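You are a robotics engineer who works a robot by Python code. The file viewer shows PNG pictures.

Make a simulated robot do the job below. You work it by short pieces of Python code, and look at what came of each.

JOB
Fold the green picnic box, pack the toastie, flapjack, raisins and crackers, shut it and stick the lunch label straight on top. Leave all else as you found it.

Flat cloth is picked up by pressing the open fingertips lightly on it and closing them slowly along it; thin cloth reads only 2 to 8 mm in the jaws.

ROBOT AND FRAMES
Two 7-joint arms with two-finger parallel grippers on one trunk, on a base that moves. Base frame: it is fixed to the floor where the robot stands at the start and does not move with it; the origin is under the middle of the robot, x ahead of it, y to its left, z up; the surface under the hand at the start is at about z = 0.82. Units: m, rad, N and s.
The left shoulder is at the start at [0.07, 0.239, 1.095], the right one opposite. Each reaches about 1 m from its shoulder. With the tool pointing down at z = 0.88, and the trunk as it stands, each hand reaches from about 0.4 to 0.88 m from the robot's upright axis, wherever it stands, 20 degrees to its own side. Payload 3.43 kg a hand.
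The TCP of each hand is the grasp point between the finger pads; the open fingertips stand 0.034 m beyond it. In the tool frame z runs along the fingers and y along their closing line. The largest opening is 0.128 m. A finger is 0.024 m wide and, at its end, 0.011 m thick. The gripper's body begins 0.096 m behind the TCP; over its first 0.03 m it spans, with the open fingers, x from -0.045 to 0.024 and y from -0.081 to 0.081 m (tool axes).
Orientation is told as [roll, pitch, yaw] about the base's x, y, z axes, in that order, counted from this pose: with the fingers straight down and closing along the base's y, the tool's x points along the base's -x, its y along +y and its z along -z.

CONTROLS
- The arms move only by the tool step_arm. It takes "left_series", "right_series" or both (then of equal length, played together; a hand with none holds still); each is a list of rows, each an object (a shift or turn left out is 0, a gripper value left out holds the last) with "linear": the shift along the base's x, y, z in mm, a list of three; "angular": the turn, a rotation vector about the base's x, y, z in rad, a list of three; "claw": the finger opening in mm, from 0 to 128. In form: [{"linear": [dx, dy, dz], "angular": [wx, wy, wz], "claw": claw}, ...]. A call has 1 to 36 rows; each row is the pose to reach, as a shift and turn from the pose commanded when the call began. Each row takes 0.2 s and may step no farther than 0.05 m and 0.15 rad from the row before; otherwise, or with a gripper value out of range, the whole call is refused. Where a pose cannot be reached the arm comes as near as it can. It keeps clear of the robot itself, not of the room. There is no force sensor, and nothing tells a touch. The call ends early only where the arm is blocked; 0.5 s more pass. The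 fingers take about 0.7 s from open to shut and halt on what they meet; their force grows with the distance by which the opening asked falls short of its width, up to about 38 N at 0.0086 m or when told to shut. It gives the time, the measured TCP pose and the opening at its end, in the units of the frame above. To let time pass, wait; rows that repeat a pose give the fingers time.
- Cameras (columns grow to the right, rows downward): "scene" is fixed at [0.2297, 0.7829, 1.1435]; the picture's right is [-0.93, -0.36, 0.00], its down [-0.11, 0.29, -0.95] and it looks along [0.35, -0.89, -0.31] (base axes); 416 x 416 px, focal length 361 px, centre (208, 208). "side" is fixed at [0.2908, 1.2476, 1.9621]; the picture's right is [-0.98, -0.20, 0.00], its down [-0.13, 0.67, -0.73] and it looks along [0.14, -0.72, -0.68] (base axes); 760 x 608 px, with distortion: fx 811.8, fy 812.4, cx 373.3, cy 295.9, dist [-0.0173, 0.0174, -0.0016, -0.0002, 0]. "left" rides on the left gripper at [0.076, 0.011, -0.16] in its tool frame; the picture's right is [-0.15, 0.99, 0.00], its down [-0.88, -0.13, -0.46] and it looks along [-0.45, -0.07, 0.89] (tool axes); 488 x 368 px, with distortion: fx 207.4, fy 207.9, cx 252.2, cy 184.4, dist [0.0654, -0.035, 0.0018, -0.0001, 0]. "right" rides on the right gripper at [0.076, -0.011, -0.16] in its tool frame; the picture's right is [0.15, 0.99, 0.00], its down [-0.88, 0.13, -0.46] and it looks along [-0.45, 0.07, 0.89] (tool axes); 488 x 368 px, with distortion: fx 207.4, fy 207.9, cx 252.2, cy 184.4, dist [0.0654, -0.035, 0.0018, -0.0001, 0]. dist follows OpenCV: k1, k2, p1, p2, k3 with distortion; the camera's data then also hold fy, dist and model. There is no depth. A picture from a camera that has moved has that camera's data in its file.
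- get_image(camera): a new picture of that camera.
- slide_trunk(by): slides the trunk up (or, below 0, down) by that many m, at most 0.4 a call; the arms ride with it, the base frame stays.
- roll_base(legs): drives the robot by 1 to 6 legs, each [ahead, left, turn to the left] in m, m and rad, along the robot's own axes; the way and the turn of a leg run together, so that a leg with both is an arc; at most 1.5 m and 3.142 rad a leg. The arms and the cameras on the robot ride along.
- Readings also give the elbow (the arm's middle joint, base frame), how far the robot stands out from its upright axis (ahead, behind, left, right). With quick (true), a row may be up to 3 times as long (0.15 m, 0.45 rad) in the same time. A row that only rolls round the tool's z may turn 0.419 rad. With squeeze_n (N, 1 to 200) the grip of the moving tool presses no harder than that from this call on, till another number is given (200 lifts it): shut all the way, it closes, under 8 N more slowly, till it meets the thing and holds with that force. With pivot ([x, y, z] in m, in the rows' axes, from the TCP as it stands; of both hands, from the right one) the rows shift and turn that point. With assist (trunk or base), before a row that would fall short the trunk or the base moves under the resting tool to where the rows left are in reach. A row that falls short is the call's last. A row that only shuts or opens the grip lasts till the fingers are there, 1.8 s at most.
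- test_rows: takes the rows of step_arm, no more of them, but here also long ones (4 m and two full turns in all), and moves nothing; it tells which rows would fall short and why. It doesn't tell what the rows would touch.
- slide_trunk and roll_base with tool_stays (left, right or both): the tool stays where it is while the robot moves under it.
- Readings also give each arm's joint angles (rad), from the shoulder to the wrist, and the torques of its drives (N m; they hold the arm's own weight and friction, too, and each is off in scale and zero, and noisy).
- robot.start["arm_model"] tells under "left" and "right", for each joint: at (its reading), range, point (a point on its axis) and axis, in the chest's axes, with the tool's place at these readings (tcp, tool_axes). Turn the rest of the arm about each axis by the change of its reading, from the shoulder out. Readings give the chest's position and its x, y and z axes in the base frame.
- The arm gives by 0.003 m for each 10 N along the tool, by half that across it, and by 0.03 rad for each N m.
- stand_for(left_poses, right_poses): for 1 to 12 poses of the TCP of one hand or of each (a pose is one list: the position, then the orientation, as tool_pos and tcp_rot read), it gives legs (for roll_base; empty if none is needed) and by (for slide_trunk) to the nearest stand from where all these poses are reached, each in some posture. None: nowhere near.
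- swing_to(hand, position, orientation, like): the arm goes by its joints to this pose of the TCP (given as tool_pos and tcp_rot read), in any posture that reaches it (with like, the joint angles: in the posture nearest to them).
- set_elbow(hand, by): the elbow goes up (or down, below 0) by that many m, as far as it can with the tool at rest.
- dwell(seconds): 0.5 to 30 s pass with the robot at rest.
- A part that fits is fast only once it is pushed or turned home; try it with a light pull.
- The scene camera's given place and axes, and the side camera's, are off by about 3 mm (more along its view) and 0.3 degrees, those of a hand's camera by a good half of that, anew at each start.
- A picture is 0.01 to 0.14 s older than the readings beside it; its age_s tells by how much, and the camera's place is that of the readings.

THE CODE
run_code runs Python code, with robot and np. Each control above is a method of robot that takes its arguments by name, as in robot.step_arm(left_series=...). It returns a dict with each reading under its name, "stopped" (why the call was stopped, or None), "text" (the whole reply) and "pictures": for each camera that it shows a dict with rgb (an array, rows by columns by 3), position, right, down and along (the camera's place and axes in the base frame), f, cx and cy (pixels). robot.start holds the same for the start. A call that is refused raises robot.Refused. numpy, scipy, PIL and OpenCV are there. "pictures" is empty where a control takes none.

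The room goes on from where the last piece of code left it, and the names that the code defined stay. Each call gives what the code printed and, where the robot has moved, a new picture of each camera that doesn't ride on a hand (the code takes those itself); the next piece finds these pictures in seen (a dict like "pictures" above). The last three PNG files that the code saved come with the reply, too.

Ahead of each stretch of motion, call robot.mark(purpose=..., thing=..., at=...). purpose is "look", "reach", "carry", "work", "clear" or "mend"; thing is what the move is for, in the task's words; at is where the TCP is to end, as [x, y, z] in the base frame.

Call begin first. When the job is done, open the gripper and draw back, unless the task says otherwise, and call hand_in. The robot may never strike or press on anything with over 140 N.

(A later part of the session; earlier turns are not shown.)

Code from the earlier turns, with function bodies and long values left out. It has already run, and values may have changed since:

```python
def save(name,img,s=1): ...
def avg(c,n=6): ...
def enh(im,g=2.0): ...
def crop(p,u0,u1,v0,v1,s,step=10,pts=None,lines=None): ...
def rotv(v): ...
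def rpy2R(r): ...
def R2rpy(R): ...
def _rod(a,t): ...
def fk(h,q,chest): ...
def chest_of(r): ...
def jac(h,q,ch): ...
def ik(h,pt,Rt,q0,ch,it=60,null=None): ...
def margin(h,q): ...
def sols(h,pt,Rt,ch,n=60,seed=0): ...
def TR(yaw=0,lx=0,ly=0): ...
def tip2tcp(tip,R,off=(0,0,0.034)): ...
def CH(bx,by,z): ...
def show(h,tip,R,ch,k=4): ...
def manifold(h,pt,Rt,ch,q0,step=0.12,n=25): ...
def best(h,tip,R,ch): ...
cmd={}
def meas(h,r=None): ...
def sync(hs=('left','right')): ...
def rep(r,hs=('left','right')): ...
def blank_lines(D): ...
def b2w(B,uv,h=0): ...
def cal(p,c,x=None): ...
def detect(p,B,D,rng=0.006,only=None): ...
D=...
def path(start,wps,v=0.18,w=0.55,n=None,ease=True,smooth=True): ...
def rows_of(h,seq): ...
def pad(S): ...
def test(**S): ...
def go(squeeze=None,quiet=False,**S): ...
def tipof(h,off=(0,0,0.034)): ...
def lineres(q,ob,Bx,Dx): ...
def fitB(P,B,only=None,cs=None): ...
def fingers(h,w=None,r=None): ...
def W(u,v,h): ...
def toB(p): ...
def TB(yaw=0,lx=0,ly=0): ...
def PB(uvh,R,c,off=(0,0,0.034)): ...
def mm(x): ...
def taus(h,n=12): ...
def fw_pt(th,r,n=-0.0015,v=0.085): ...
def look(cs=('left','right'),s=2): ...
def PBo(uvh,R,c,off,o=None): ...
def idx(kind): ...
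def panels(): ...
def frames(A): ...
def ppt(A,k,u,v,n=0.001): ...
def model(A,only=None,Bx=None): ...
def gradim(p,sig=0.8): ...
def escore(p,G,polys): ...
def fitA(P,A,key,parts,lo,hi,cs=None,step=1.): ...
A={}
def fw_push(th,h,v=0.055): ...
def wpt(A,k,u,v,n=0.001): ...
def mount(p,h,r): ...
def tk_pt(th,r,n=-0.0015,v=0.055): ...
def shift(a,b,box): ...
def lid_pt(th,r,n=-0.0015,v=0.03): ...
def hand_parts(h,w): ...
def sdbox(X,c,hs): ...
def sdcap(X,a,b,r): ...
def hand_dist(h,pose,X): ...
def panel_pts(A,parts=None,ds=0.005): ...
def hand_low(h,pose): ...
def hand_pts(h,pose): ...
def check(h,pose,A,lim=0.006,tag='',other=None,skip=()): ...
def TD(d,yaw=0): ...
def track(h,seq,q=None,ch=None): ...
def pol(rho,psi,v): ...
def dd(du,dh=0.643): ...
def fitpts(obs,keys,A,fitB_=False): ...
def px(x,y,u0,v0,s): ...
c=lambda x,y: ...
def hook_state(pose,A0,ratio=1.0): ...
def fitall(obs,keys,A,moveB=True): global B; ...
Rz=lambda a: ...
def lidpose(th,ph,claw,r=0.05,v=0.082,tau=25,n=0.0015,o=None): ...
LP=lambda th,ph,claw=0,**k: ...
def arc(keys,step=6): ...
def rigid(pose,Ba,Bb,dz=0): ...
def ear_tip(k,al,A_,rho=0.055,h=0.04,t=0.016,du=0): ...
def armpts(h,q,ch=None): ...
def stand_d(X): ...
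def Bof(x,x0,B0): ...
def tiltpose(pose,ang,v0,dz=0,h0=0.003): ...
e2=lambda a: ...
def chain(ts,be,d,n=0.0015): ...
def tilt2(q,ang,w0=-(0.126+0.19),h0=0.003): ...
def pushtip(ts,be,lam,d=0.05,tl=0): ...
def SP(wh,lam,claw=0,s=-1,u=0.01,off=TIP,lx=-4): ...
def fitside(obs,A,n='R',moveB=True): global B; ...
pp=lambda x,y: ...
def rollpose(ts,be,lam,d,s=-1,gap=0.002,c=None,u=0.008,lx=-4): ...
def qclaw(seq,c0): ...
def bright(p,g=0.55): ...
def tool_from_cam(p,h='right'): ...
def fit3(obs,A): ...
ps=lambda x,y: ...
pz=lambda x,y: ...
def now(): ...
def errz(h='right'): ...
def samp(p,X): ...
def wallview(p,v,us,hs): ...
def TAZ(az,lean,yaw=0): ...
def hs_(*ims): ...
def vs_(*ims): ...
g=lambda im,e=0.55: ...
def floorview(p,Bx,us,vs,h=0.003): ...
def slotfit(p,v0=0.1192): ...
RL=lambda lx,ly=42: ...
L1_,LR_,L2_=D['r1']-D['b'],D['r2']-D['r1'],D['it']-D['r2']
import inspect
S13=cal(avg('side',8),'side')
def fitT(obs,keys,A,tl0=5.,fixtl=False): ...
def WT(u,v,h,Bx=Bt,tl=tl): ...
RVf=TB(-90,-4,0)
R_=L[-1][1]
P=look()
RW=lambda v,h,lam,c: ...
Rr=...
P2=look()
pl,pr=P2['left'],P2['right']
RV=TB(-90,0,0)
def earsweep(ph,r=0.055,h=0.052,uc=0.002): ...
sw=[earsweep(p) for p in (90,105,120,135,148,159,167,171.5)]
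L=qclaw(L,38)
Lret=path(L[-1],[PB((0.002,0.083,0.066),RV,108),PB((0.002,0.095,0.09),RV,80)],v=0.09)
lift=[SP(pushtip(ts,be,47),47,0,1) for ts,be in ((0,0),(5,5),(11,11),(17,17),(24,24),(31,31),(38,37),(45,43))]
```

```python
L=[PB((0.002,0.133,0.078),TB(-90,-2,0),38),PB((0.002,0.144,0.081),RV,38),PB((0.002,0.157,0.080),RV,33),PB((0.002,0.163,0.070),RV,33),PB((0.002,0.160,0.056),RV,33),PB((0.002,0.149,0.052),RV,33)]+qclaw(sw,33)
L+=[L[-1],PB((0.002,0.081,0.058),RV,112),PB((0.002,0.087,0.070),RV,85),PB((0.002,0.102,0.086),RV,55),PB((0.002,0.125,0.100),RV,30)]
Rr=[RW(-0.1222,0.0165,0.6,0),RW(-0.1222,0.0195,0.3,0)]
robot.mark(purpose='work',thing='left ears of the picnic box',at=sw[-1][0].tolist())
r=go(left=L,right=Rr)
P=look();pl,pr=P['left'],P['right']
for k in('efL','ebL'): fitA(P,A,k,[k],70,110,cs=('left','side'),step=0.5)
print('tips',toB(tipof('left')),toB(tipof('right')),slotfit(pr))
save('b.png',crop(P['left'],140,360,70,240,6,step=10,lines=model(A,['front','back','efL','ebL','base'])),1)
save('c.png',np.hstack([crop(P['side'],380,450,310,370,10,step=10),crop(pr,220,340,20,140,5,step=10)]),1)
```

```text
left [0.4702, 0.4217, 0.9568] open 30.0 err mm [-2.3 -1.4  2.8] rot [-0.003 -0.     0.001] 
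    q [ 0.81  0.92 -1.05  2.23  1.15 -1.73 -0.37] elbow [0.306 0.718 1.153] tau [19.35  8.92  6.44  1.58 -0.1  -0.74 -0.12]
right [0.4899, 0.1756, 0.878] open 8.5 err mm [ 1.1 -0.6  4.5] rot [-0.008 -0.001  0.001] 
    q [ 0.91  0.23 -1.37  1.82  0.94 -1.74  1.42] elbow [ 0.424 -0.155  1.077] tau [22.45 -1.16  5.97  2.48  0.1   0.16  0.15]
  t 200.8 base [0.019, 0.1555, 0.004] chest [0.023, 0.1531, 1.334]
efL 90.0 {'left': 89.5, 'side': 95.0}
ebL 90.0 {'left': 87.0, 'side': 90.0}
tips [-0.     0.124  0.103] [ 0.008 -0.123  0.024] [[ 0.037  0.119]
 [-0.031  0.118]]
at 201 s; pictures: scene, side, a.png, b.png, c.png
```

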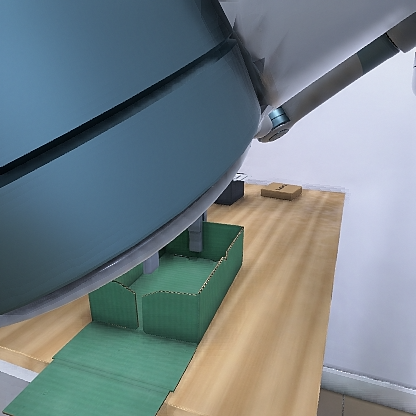

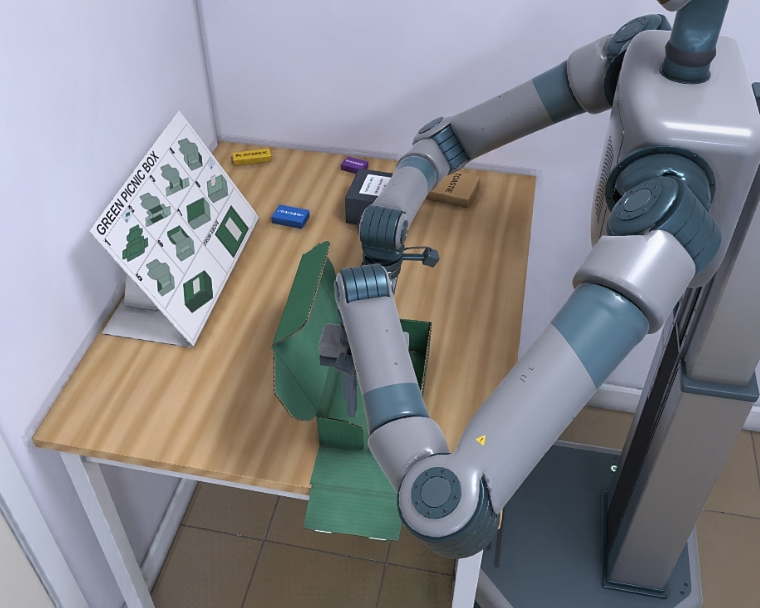

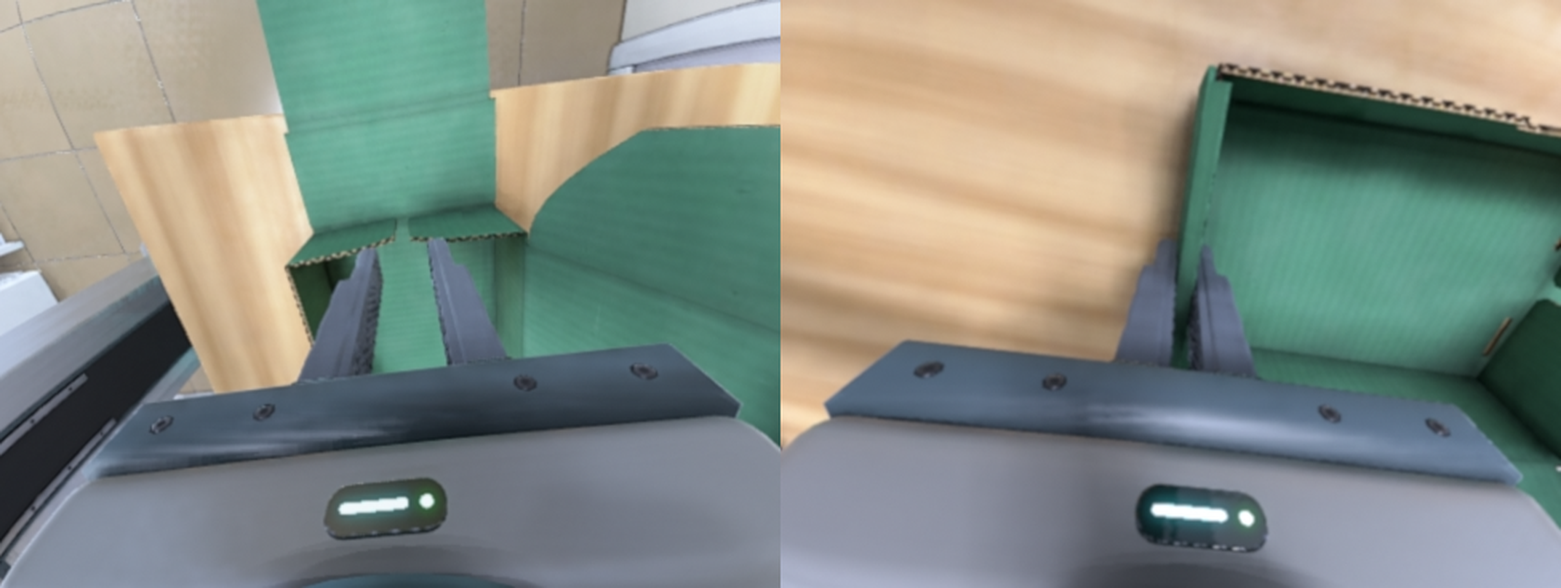

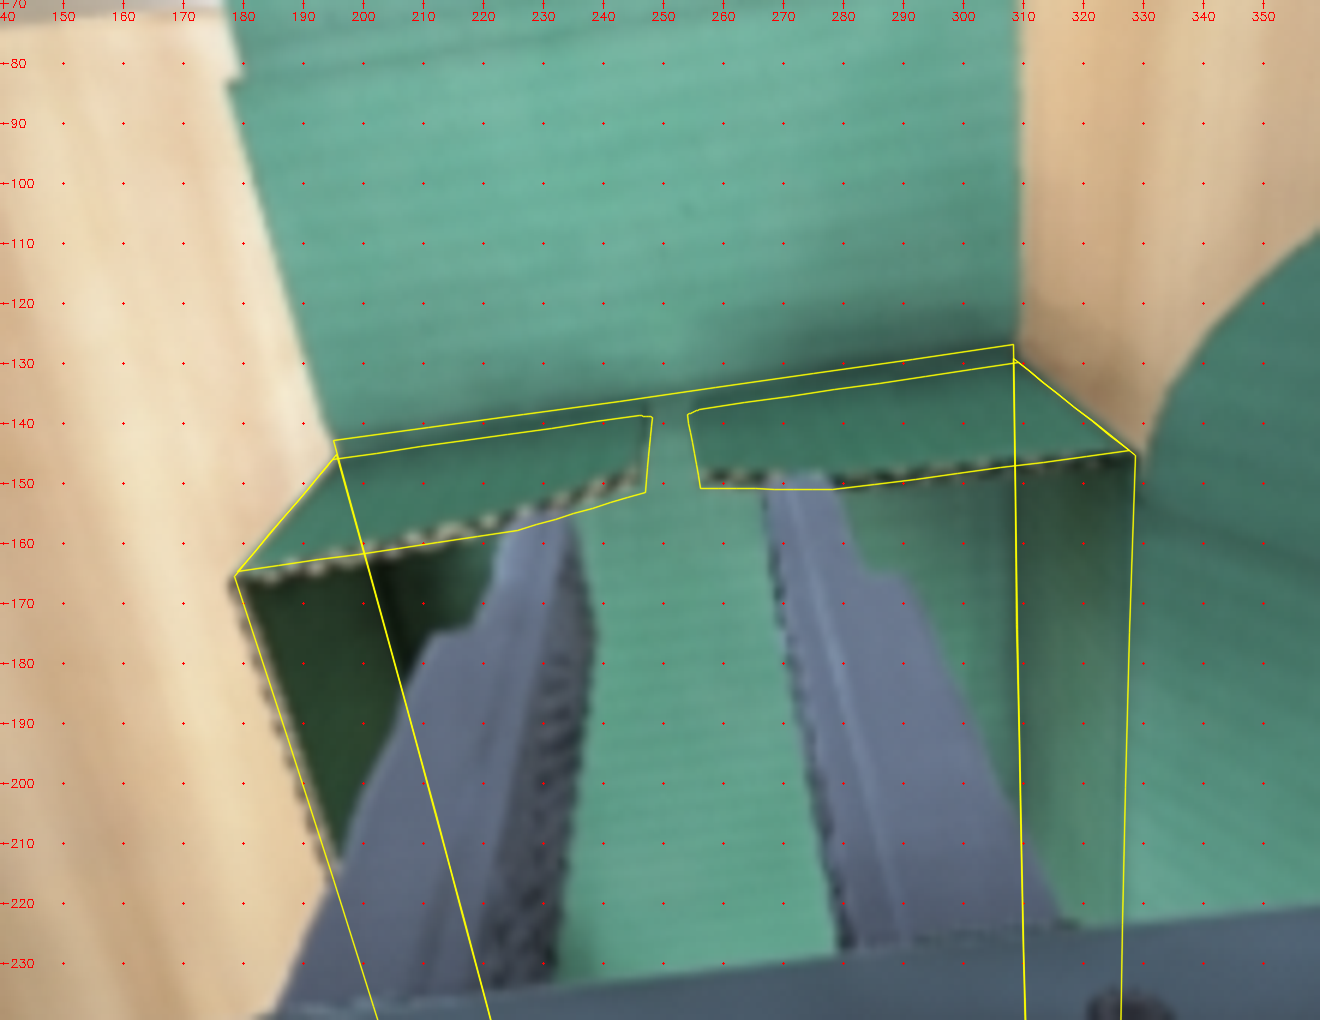

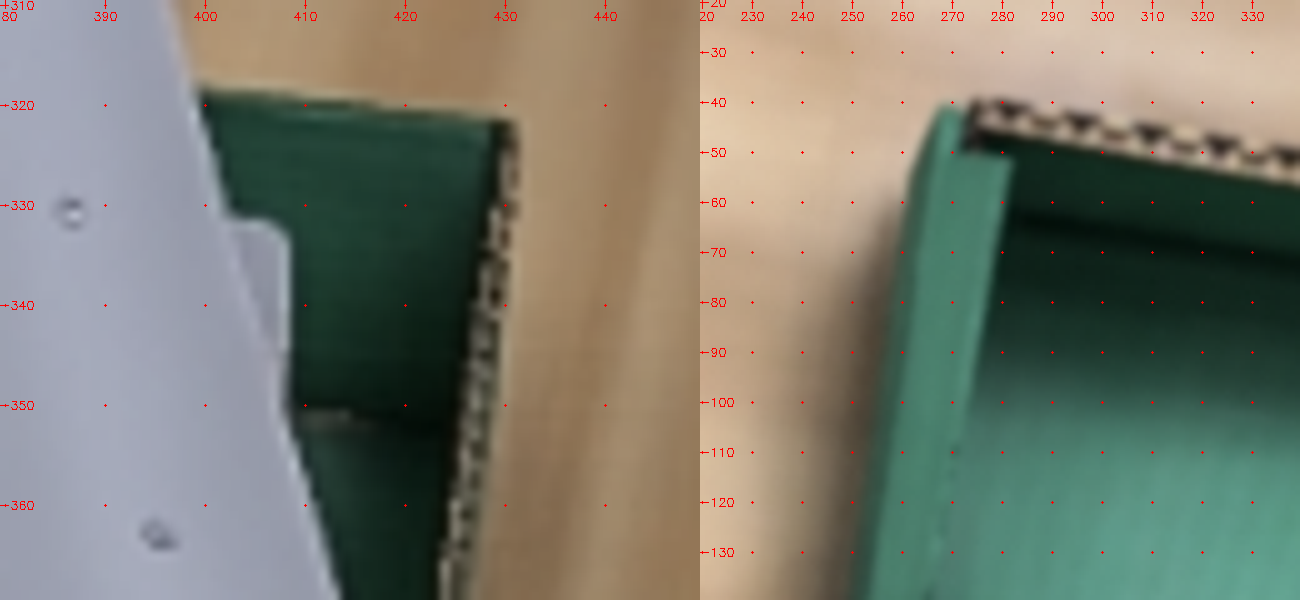

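```python
A.update(efL=87,ebL=88)
S15=cal(avg('side',12),'side');C15=cal(avg('scene',12),'scene')
gm=lambda im,e=0.55:(255*(im/255.)**e).astype(np.uint8)
save('a.png',np.hstack([gm(crop(S13,396,430,338,362,22,step=10)),gm(crop(S15,396,430,335,359,22,step=10))]),1)
save('b.png',gm(crop(C15,140,250,210,300,12,step=10),0.7),1)
print(S13['rgb'][351:358,410:416].mean(1).round(),S15['rgb'][348:355,410:415].mean(1).round())
```

```text
[[23. 47. 36.]
 [23. 46. 36.]
 [21. 41. 33.]
 [20. 37. 30.]
 [64. 78. 74.]
 [31. 48. 42.]
 [50. 72. 64.]] [[16. 35. 27.]
 [14. 30. 22.]
 [14. 26. 19.]
 [47. 56. 49.]
 [45. 55. 48.]
 [33. 47. 41.]
 [33. 50. 44.]]
at 201 s; pictures: a.png, b.png
```

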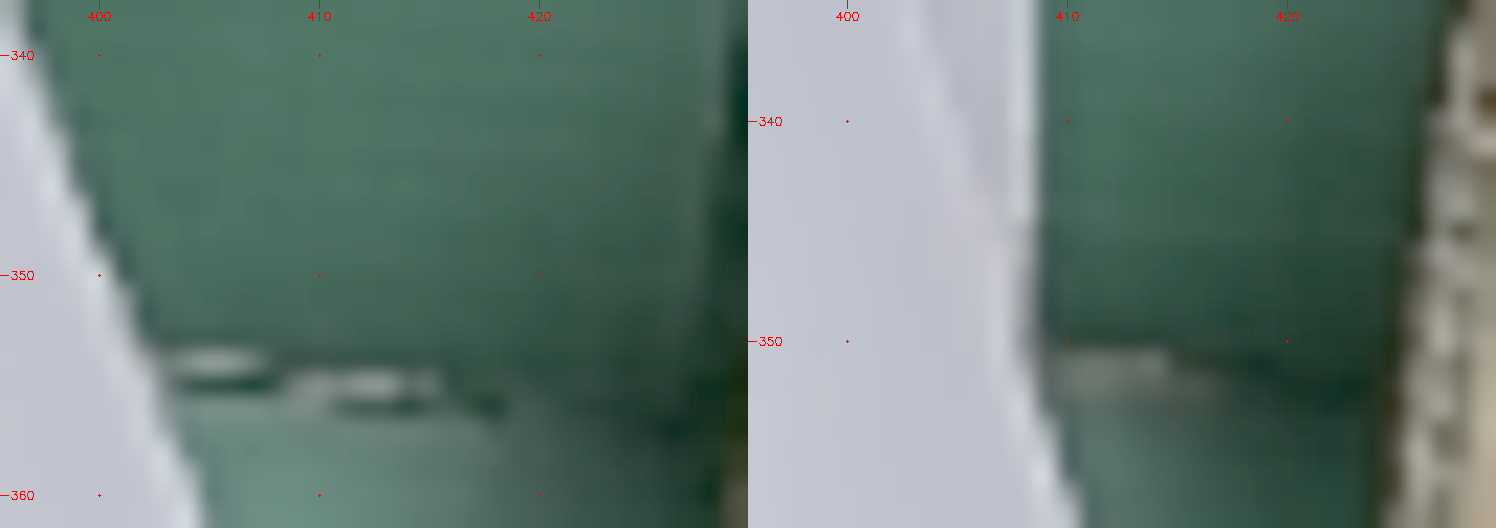

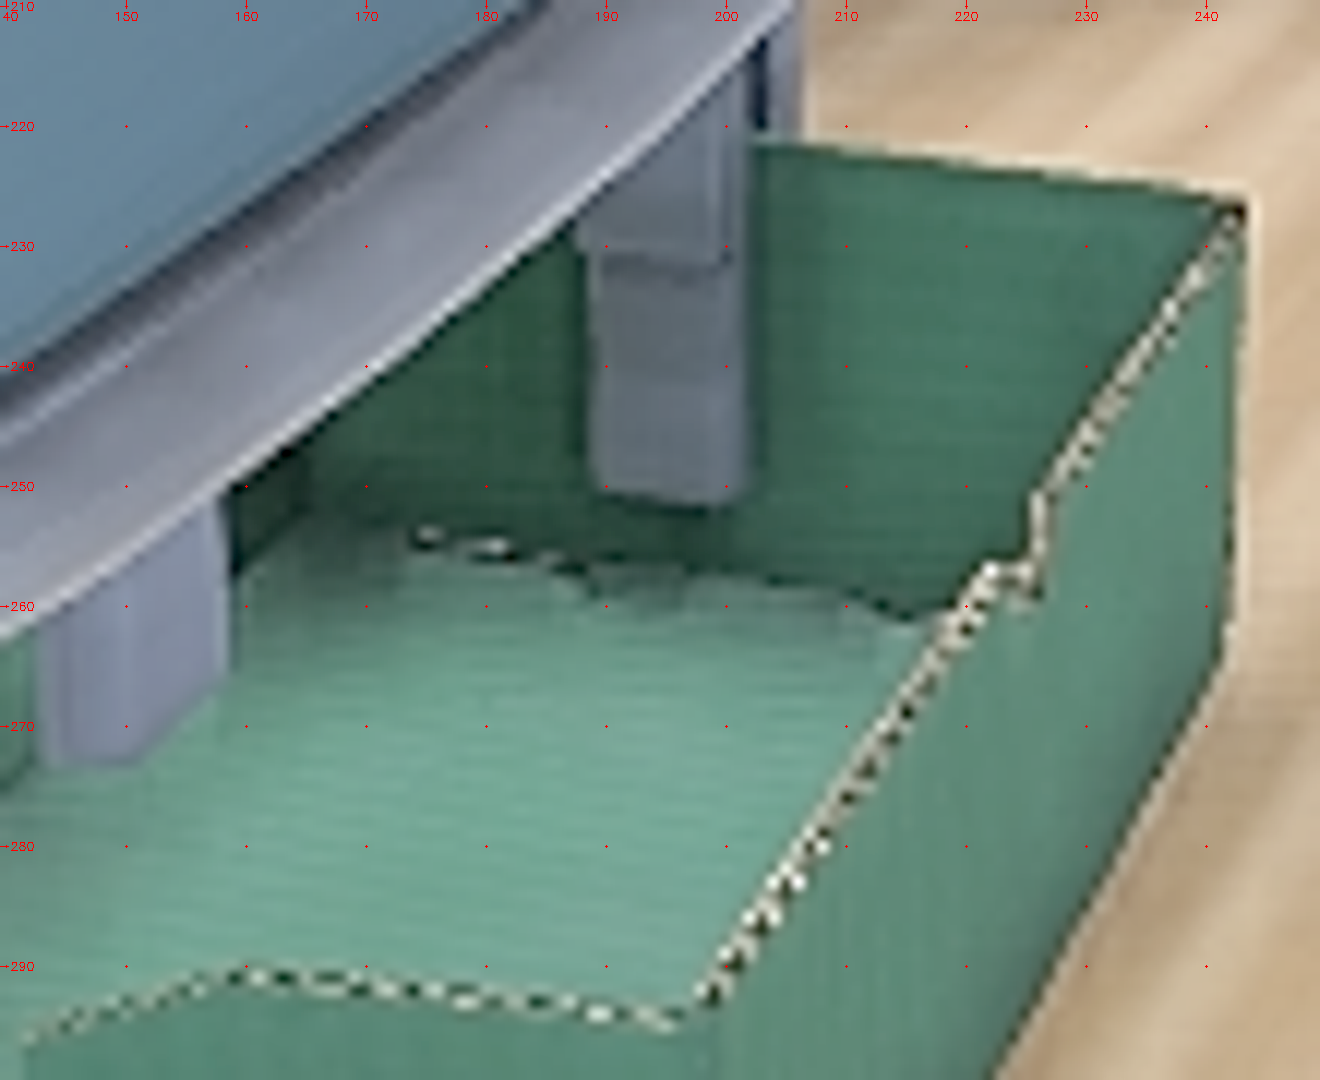

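```python
Lap=path(cmd['left'],[PB((0.004,0.22,0.095),TB(-55,-2,15),10),PB((0.008,0.305,0.045),TB(-18,-4,36),0),SP((0.190,-0.005),47,0,1),SP((0.158,-0.034),47,0,1)],v=0.16,w=0.68)
roll1=[rollpose(ts,be,lam,d,1,c=c) for ts,be,lam,d,c in ((60,22,47,.0455,.004),(68,25,47,.0455,.014),(76,27,47,.0455,.026),(84,30,47,.0455,.038),(90,34,46,.0455,.048),(90.5,46,45,.036,.054))]
roll2=[rollpose(90.5,be,lam,d,1) for be,lam,d in ((58,43,.036),(70,40,.036),(82,37,.035),(94,33,.035),(106,29,.034),(118,24,.034),(130,19,.033),(141,14,.033),(151,10,.032),(160,7,.032),(167,5,.032),(174,4,.032))]
seq=Lap+lift+roll1+roll2
for i,((q,e,el),s) in enumerate(zip(track('left',seq),seq)):
    print(i,toB(tip2tcp(s[0],s[1],(0,0,-.034))).round(3),round(s[2],1),q.round(2),np.round(e,4),el.round(2),round(margin('left',q),2))
test(left=seq)
for s in roll2[2::3]: check('left',s,A,lim=0.02,other=cmd['right'],skip=('efL','ebL','outL','rolL','innL'))
```

```text
Traceback (most recent call last):
  File "code124", line 6, in <module>
    print(i,toB(tip2tcp(s[0],s[1],(0,0,-.034))).round(3),round(s[2],1),q.round(2),np.round(e,4),el.round(2),round(margin('left',q),2))
                                                                                                            ~~~~~^^^^^^^^^^^^^^^^^^^^
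TypeError: type numpy.ndarray doesn't define __round__ method
at 201 s; pictures: none, as the robot has not moved
```

```python
for i,((q,e,el),s) in enumerate(zip(track('left',seq),seq)):
    print(i,toB(tip2tcp(s[0],s[1],(0,0,-.034))).round(3),round(s[2],1),q.round(2),np.round(e,4),el.round(2),np.min(margin('left',q)).round(2))
test(left=seq)
for s in roll2[2::3]: check('left',s,A,lim=0.02,other=cmd['right'],skip=('efL','ebL','outL','rolL','innL'))
```

```text
0 [0.002 0.135 0.1  ] 28.0 [ 0.79  0.95 -1.03  2.2   1.17 -1.69 -0.37] 0.0 [0.29 0.72 1.16] 0.31
1 [0.002 0.155 0.099] 24.1 [ 0.74  1.03 -0.98  2.18  1.21 -1.61 -0.33] 0.0 [0.27 0.74 1.17] 0.33
2 [0.002 0.174 0.099] 20.1 [ 0.7   1.1  -0.93  2.16  1.25 -1.52 -0.29] 0.0 [0.25 0.76 1.18] 0.35
3 [0.002 0.192 0.097] 16.2 [ 0.65  1.16 -0.9   2.14  1.3  -1.43 -0.25] 0.0 [0.22 0.77 1.19] 0.38
4 [0.003 0.21  0.096] 12.3 [ 0.6   1.22 -0.86  2.11  1.35 -1.34 -0.22] 0.0 [0.2  0.79 1.21] 0.4
5 [0.004 0.227 0.094] 9.2 [ 0.55  1.28 -0.84  2.06  1.43 -1.25 -0.21] 0.0 [0.19 0.79 1.22] 0.45
6 [0.004 0.245 0.089] 7.5 [ 0.51  1.32 -0.83  1.99  1.53 -1.18 -0.23] 0.0 [0.17 0.8  1.23] 0.52
7 [0.005 0.263 0.081] 5.7 [ 0.47  1.35 -0.82  1.91  1.65 -1.11 -0.26] 0.0 [0.16 0.8  1.24] 0.6
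8 [0.006 0.279 0.071] 3.9 [ 0.42  1.36 -0.81  1.83  1.76 -1.06 -0.3 ] 0.0 [0.16 0.81 1.24] 0.69
9 [0.007 0.293 0.06 ] 2.2 [ 0.38  1.37 -0.81  1.74  1.88 -1.02 -0.34] 0.0 [0.15 0.81 1.24] 0.77
10 [0.008 0.303 0.048] 0.4 [ 0.34  1.36 -0.81  1.66  1.99 -1.   -0.37] 0.0 [0.15 0.81 1.23] 0.85
11 [0.008 0.31  0.034] 0.0 [ 0.32  1.33 -0.81  1.56  2.09 -1.03 -0.39] 0.0 [0.15 0.8  1.22] 0.77
12 [0.009 0.315 0.016] 0.0 [ 0.31  1.27 -0.81  1.45  2.17 -1.08 -0.4 ] 0.0 [0.16 0.79 1.2 ] 0.69
13 [ 0.01   0.316 -0.003] 0.0 [ 0.31  1.22 -0.81  1.33  2.24 -1.13 -0.4 ] 0.0 [0.16 0.79 1.18] 0.62
14 [ 0.01   0.3   -0.023] 0.0 [ 0.3   1.18 -0.82  1.32  2.22 -1.1  -0.39] 0.0 [0.17 0.78 1.16] 0.64
15 [ 0.01   0.284 -0.034] 0.0 [ 0.3   1.16 -0.83  1.34  2.21 -1.07 -0.37] 0.0 [0.17 0.77 1.15] 0.66
16 [ 0.01   0.276 -0.026] 0 [ 0.3   1.17 -0.83  1.38  2.2  -1.05 -0.34] 0.0 [0.17 0.78 1.16] 0.66
17 [ 0.01   0.274 -0.005] 0 [ 0.3   1.21 -0.83  1.44  2.21 -1.04 -0.3 ] 0.0 [0.16 0.78 1.17] 0.66
18 [0.01  0.269 0.019] 0 [ 0.31  1.25 -0.82  1.51  2.21 -1.03 -0.25] 0.0 [0.16 0.79 1.19] 0.65
19 [0.01  0.259 0.043] 0 [ 0.32  1.28 -0.82  1.58  2.2  -1.01 -0.2 ] 0.0 [0.16 0.8  1.2 ] 0.66
20 [0.01  0.245 0.065] 0 [ 0.34  1.31 -0.82  1.66  2.19 -0.99 -0.13] 0.0 [0.15 0.8  1.22] 0.67
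21 [0.01  0.23  0.082] 0 [ 0.36  1.33 -0.82  1.72  2.17 -0.97 -0.06] 0.0 [0.15 0.8  1.22] 0.69
22 [0.01  0.213 0.095] 0 [ 0.38  1.33 -0.82  1.78  2.14 -0.95  0.01] 0.0 [0.16 0.8  1.23] 0.72
23 [0.01  0.195 0.105] 0 [ 0.4   1.33 -0.82  1.83  2.1  -0.94  0.08] 0.0 [0.16 0.8  1.23] 0.68
24 [0.008 0.184 0.111] 4.0 [ 0.41  1.33 -0.83  1.86  2.08 -0.92  0.12] 0.0 [0.16 0.8  1.23] 0.65
25 [0.008 0.168 0.113] 14.0 [ 0.43  1.31 -0.84  1.9   2.04 -0.91  0.18] 0.0 [0.16 0.8  1.22] 0.62
26 [0.008 0.153 0.111] 26.0 [ 0.44  1.29 -0.85  1.92  2.   -0.89  0.23] 0.0 [0.17 0.8  1.22] 0.59
27 [0.008 0.136 0.106] 38.0 [ 0.45  1.26 -0.86  1.94  1.95 -0.88  0.27] 0.0 [0.17 0.79 1.21] 0.58
28 [0.008 0.124 0.1  ] 48.0 [ 0.46  1.24 -0.88  1.96  1.89 -0.87  0.34] 0.0 [0.18 0.79 1.2 ] 0.56
29 [0.008 0.117 0.093] 54.0 [ 0.47  1.22 -0.9   1.97  1.83 -0.86  0.38] 0.0 [0.19 0.79 1.19] 0.55
30 [0.008 0.111 0.088] 51.3 [ 0.5   1.21 -0.92  1.99  1.76 -0.87  0.46] 0.0 [0.19 0.78 1.19] 0.52
31 [0.008 0.109 0.081] 54.4 [ 0.52  1.2  -0.94  2.01  1.67 -0.89  0.54] 0.0 [0.2  0.78 1.19] 0.5
32 [0.008 0.108 0.074] 54.2 [ 0.54  1.18 -0.96  2.03  1.58 -0.91  0.62] 0.0 [0.2  0.78 1.18] 0.48
33 [0.008 0.107 0.069] 52.9 [ 0.57  1.16 -0.99  2.06  1.47 -0.96  0.72] 0.0 [0.21 0.77 1.18] 0.46
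34 [0.008 0.108 0.064] 49.0 [ 0.6   1.14 -1.01  2.08  1.38 -1.02  0.81] 0.0 [0.22 0.77 1.18] 0.43
35 [0.008 0.109 0.059] 44.7 [ 0.63  1.11 -1.03  2.11  1.28 -1.11  0.9 ] 0.0 [0.23 0.76 1.17] 0.4
36 [0.008 0.111 0.056] 38.7 [ 0.66  1.08 -1.05  2.13  1.2  -1.2   0.98] 0.0 [0.24 0.76 1.16] 0.38
37 [0.008 0.113 0.053] 33.5 [ 0.69  1.04 -1.08  2.15  1.13 -1.3   1.05] 0.0 [0.26 0.75 1.16] 0.36
38 [0.008 0.116 0.051] 28.0 [ 0.71  1.01 -1.1   2.16  1.08 -1.38  1.1 ] 0.0 [0.27 0.74 1.15] 0.35
39 [0.008 0.118 0.049] 23.4 [ 0.73  0.98 -1.12  2.17  1.05 -1.44  1.13] 0.0 [0.27 0.73 1.15] 0.35
40 [0.008 0.12  0.048] 19.6 [ 0.74  0.97 -1.13  2.17  1.03 -1.48  1.14] 0.0 [0.28 0.73 1.15] 0.34
41 [0.008 0.122 0.047] 15.8 [ 0.74  0.96 -1.14  2.17  1.02 -1.5   1.15] 0.0001 [0.28 0.73 1.15] 0.34
TEST 42 rows: every row is in reach
 clear
 clear
 clear
 clear
at 201 s; pictures: scene, side
```

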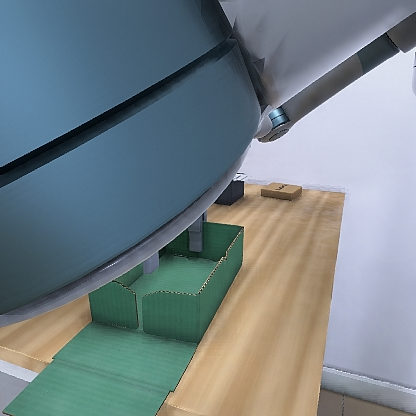

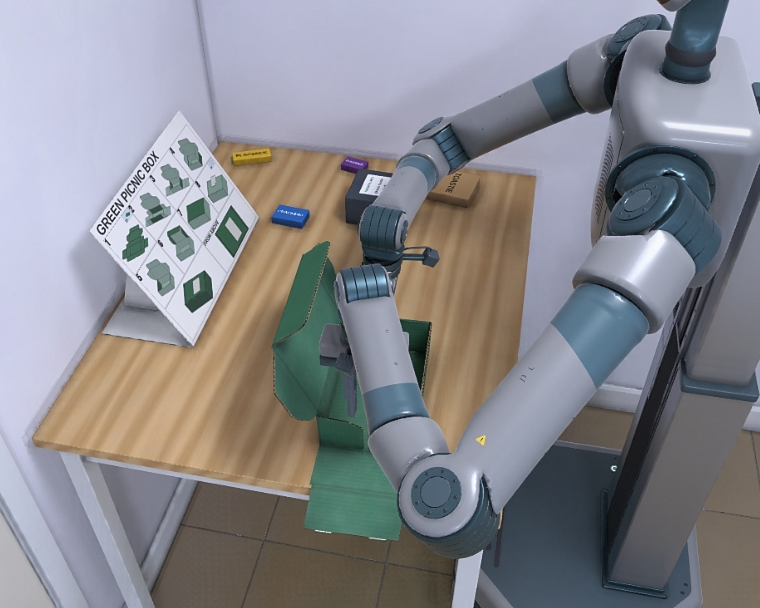

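```python
robot.mark(purpose='reach',thing='left side wall of the picnic box',at=Lap[-1][0].tolist())
r=go(left=Lap,quiet=True)
if not r['stopped']:
    robot.mark(purpose='work',thing='left side wall of the picnic box',at=lift[-1][0].tolist())
    r=go(left=lift[1:])
P=look();pl,pr=P['left'],P['right']
A.update(outL=52,rolL=10,innL=10)
save('b.png',crop(pl,0,488,0,300,3,step=20,lines=model(A,['outL','innL','front'])),1)
save('c.png',crop(P['side'],240,480,330,560,5,step=20,lines=model(A,['outL','innL'])),1)
```

```text
left [0.4736, 0.5178, 0.9526] open 0.0 err mm [-1.  -0.1  4.5] rot [0.003 0.005 0.002] 
    q [ 0.39  1.35 -0.81  1.86  2.1  -0.93  0.09] elbow [0.157 0.802 1.232] tau [11.63 21.93  7.4   1.53  0.71 -0.63 -0.18]
right [0.4899, 0.1756, 0.878] open 8.5 err mm [ 1.1 -0.6  4.5] rot [-0.008 -0.001  0.001] 
    q [ 0.91  0.23 -1.37  1.83  0.94 -1.74  1.42] elbow [ 0.425 -0.156  1.076] tau [22.56  0.42  6.74  3.52  0.03  0.53  0.21]
  t 206.5 base [0.019, 0.1555, 0.004] chest [0.0224, 0.1546, 1.3332]
at 206 s; pictures: scene, side, a.png, b.png, c.png
```

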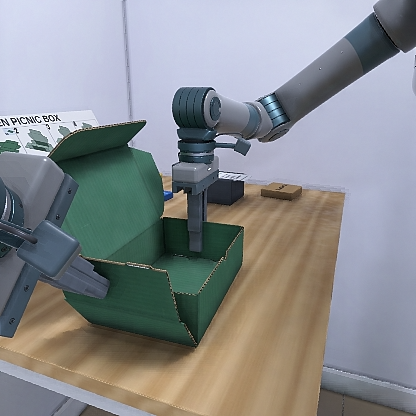

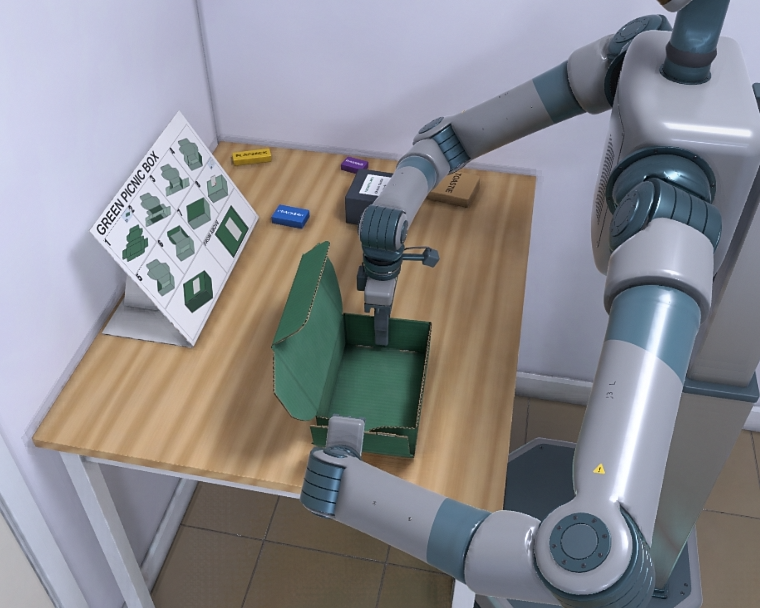

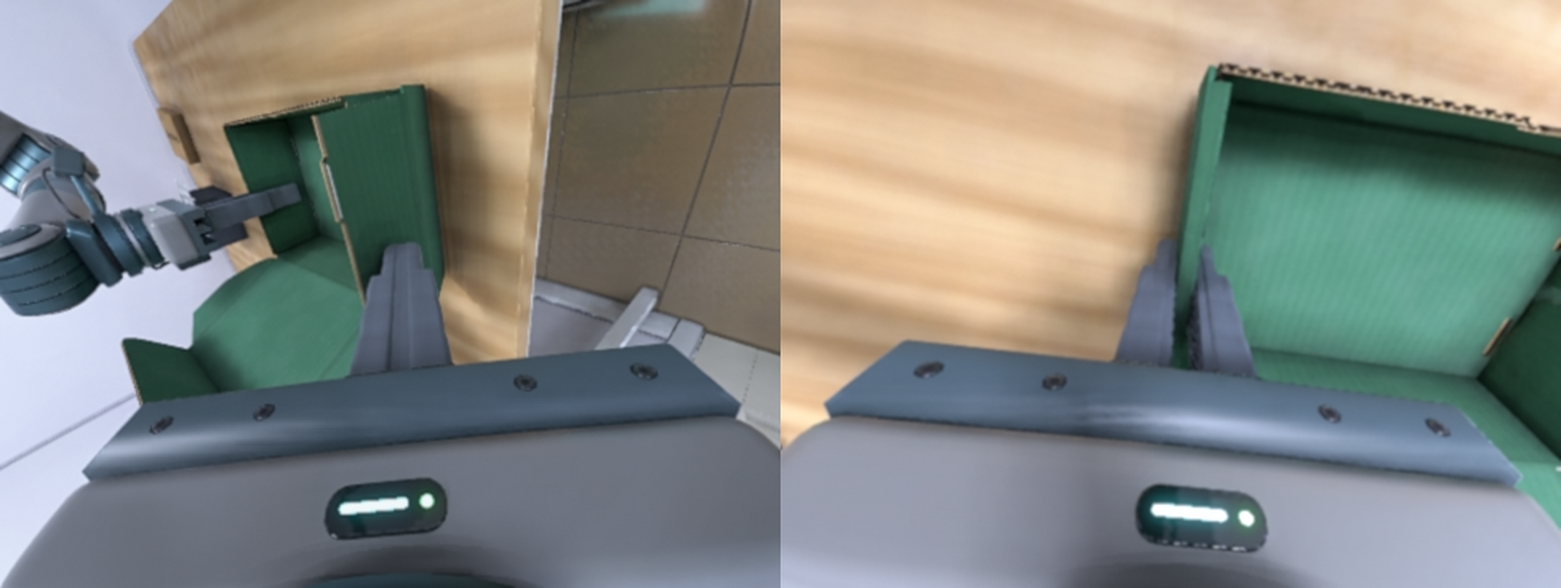

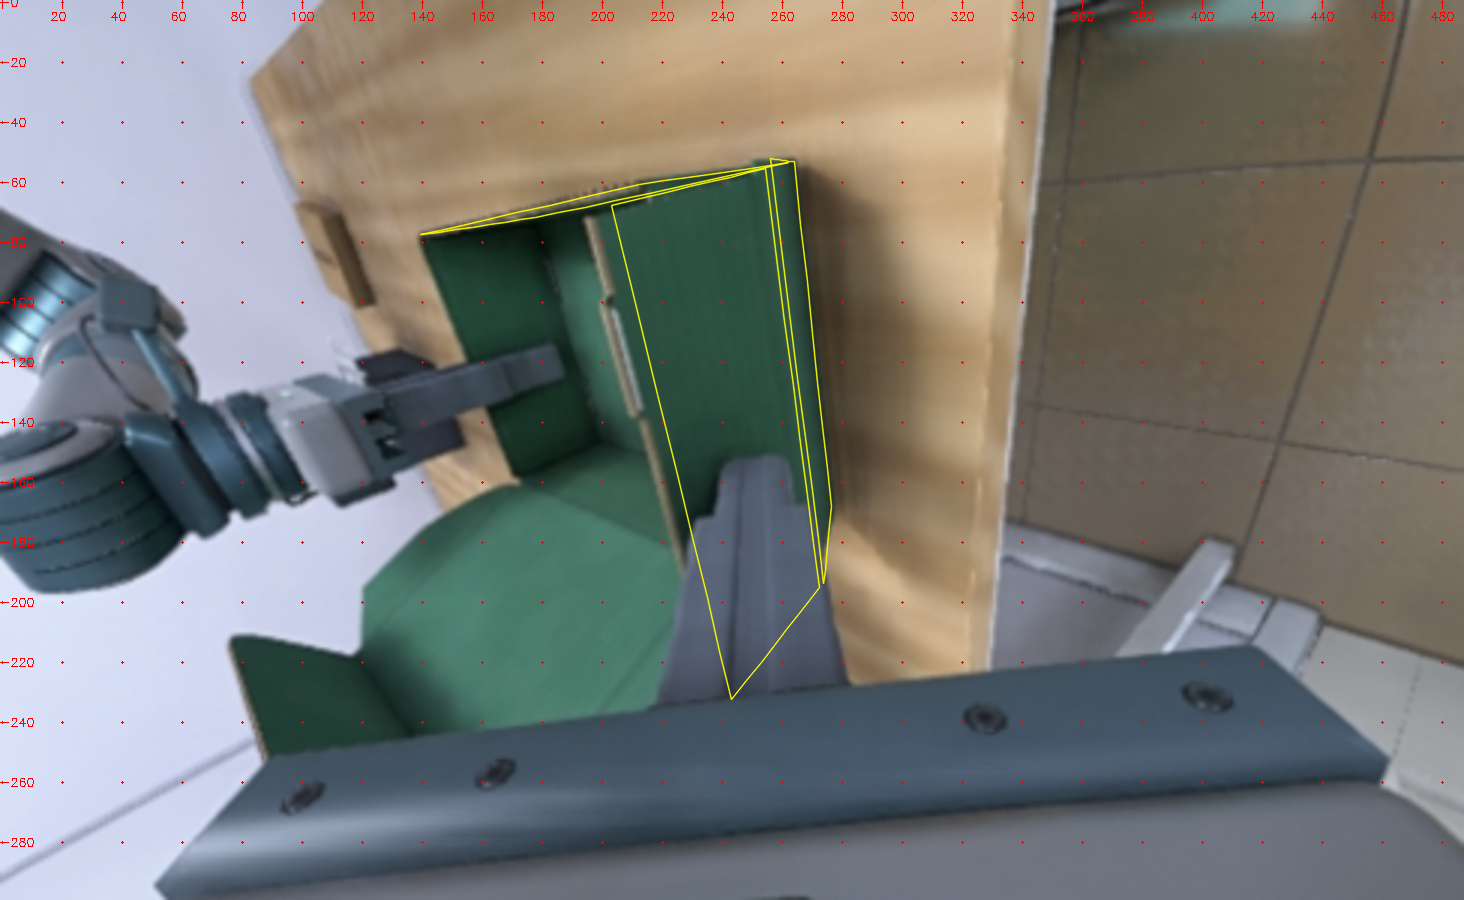

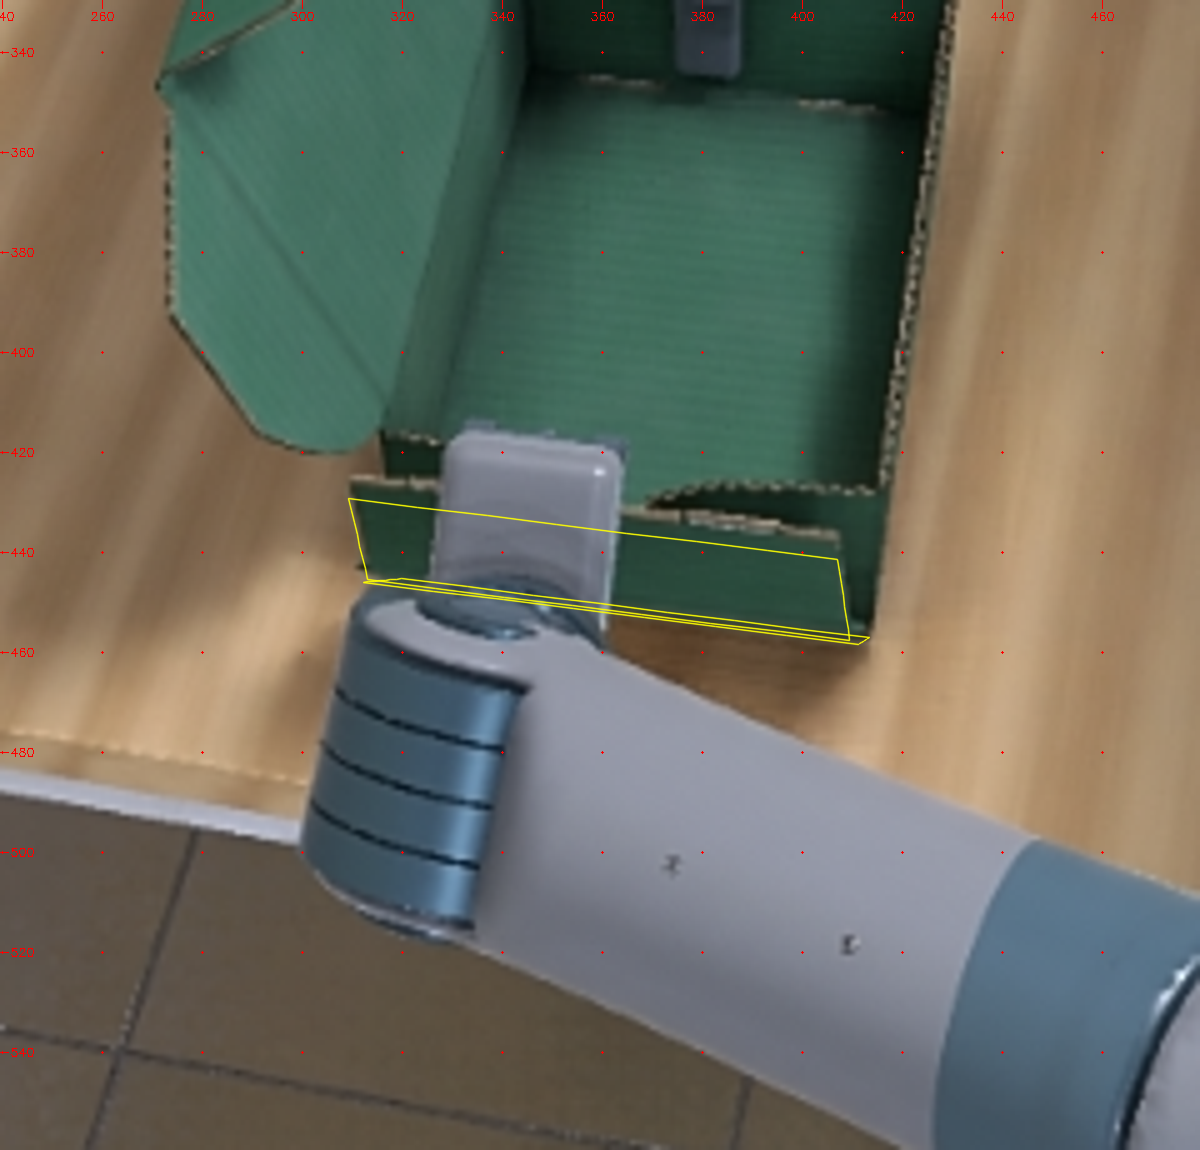

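```python
def sh(seq,d): return [[p+np.array(d),R,c] for p,R,c in seq]
L=qclaw(sh(roll1+roll2[:4],(0.001,0,-0.003)),0)
print([round(x[2],1) for x in L])
robot.mark(purpose='work',thing='left side wall of the picnic box',at=L[-1][0].tolist())
r=go(left=L)
P=look();pl,pr=P['left'],P['right']
A.update(outL=90,rolL=47,innL=47)
print('tip',toB(tipof('left')))
save('b.png',crop(pl,0,488,0,300,3,step=20,lines=model(A,['outL','innL','front'])),1)
save('c.png',crop(P['scene'],20,260,180,380,5,step=20,lines=model(A,['outL','innL'])),1)
```

```text
[4.0, 14.0, 26.0, 38.0, 48.0, 54.0, 54.0, 54.0, 54.0, 54.0]
left [0.4767, 0.4247, 0.9175] open 54.3 err mm [-0.8  0.5  3.5] rot [-0.004  0.004 -0.001] 
    q [ 0.57  1.17 -0.98  2.07  1.48 -0.96  0.73] elbow [0.212 0.777 1.18 ] tau [14.12 17.04  6.82  0.79 -0.17 -0.46 -0.07]
right [0.4899, 0.1757, 0.8779] open 8.5 err mm [ 1.1 -0.5  4.4] rot [-0.008 -0.001  0.001] 
    q [ 0.91  0.23 -1.37  1.82  0.94 -1.74  1.42] elbow [ 0.426 -0.155  1.074] tau [22.94  0.42  6.01  2.34  0.09  0.44  0.14]
  t 208.9 base [0.019, 0.1554, 0.004] chest [0.0218, 0.154, 1.3333]
tip [0.008 0.108 0.069]
at 209 s; pictures: scene, side, a.png, b.png, c.png
```

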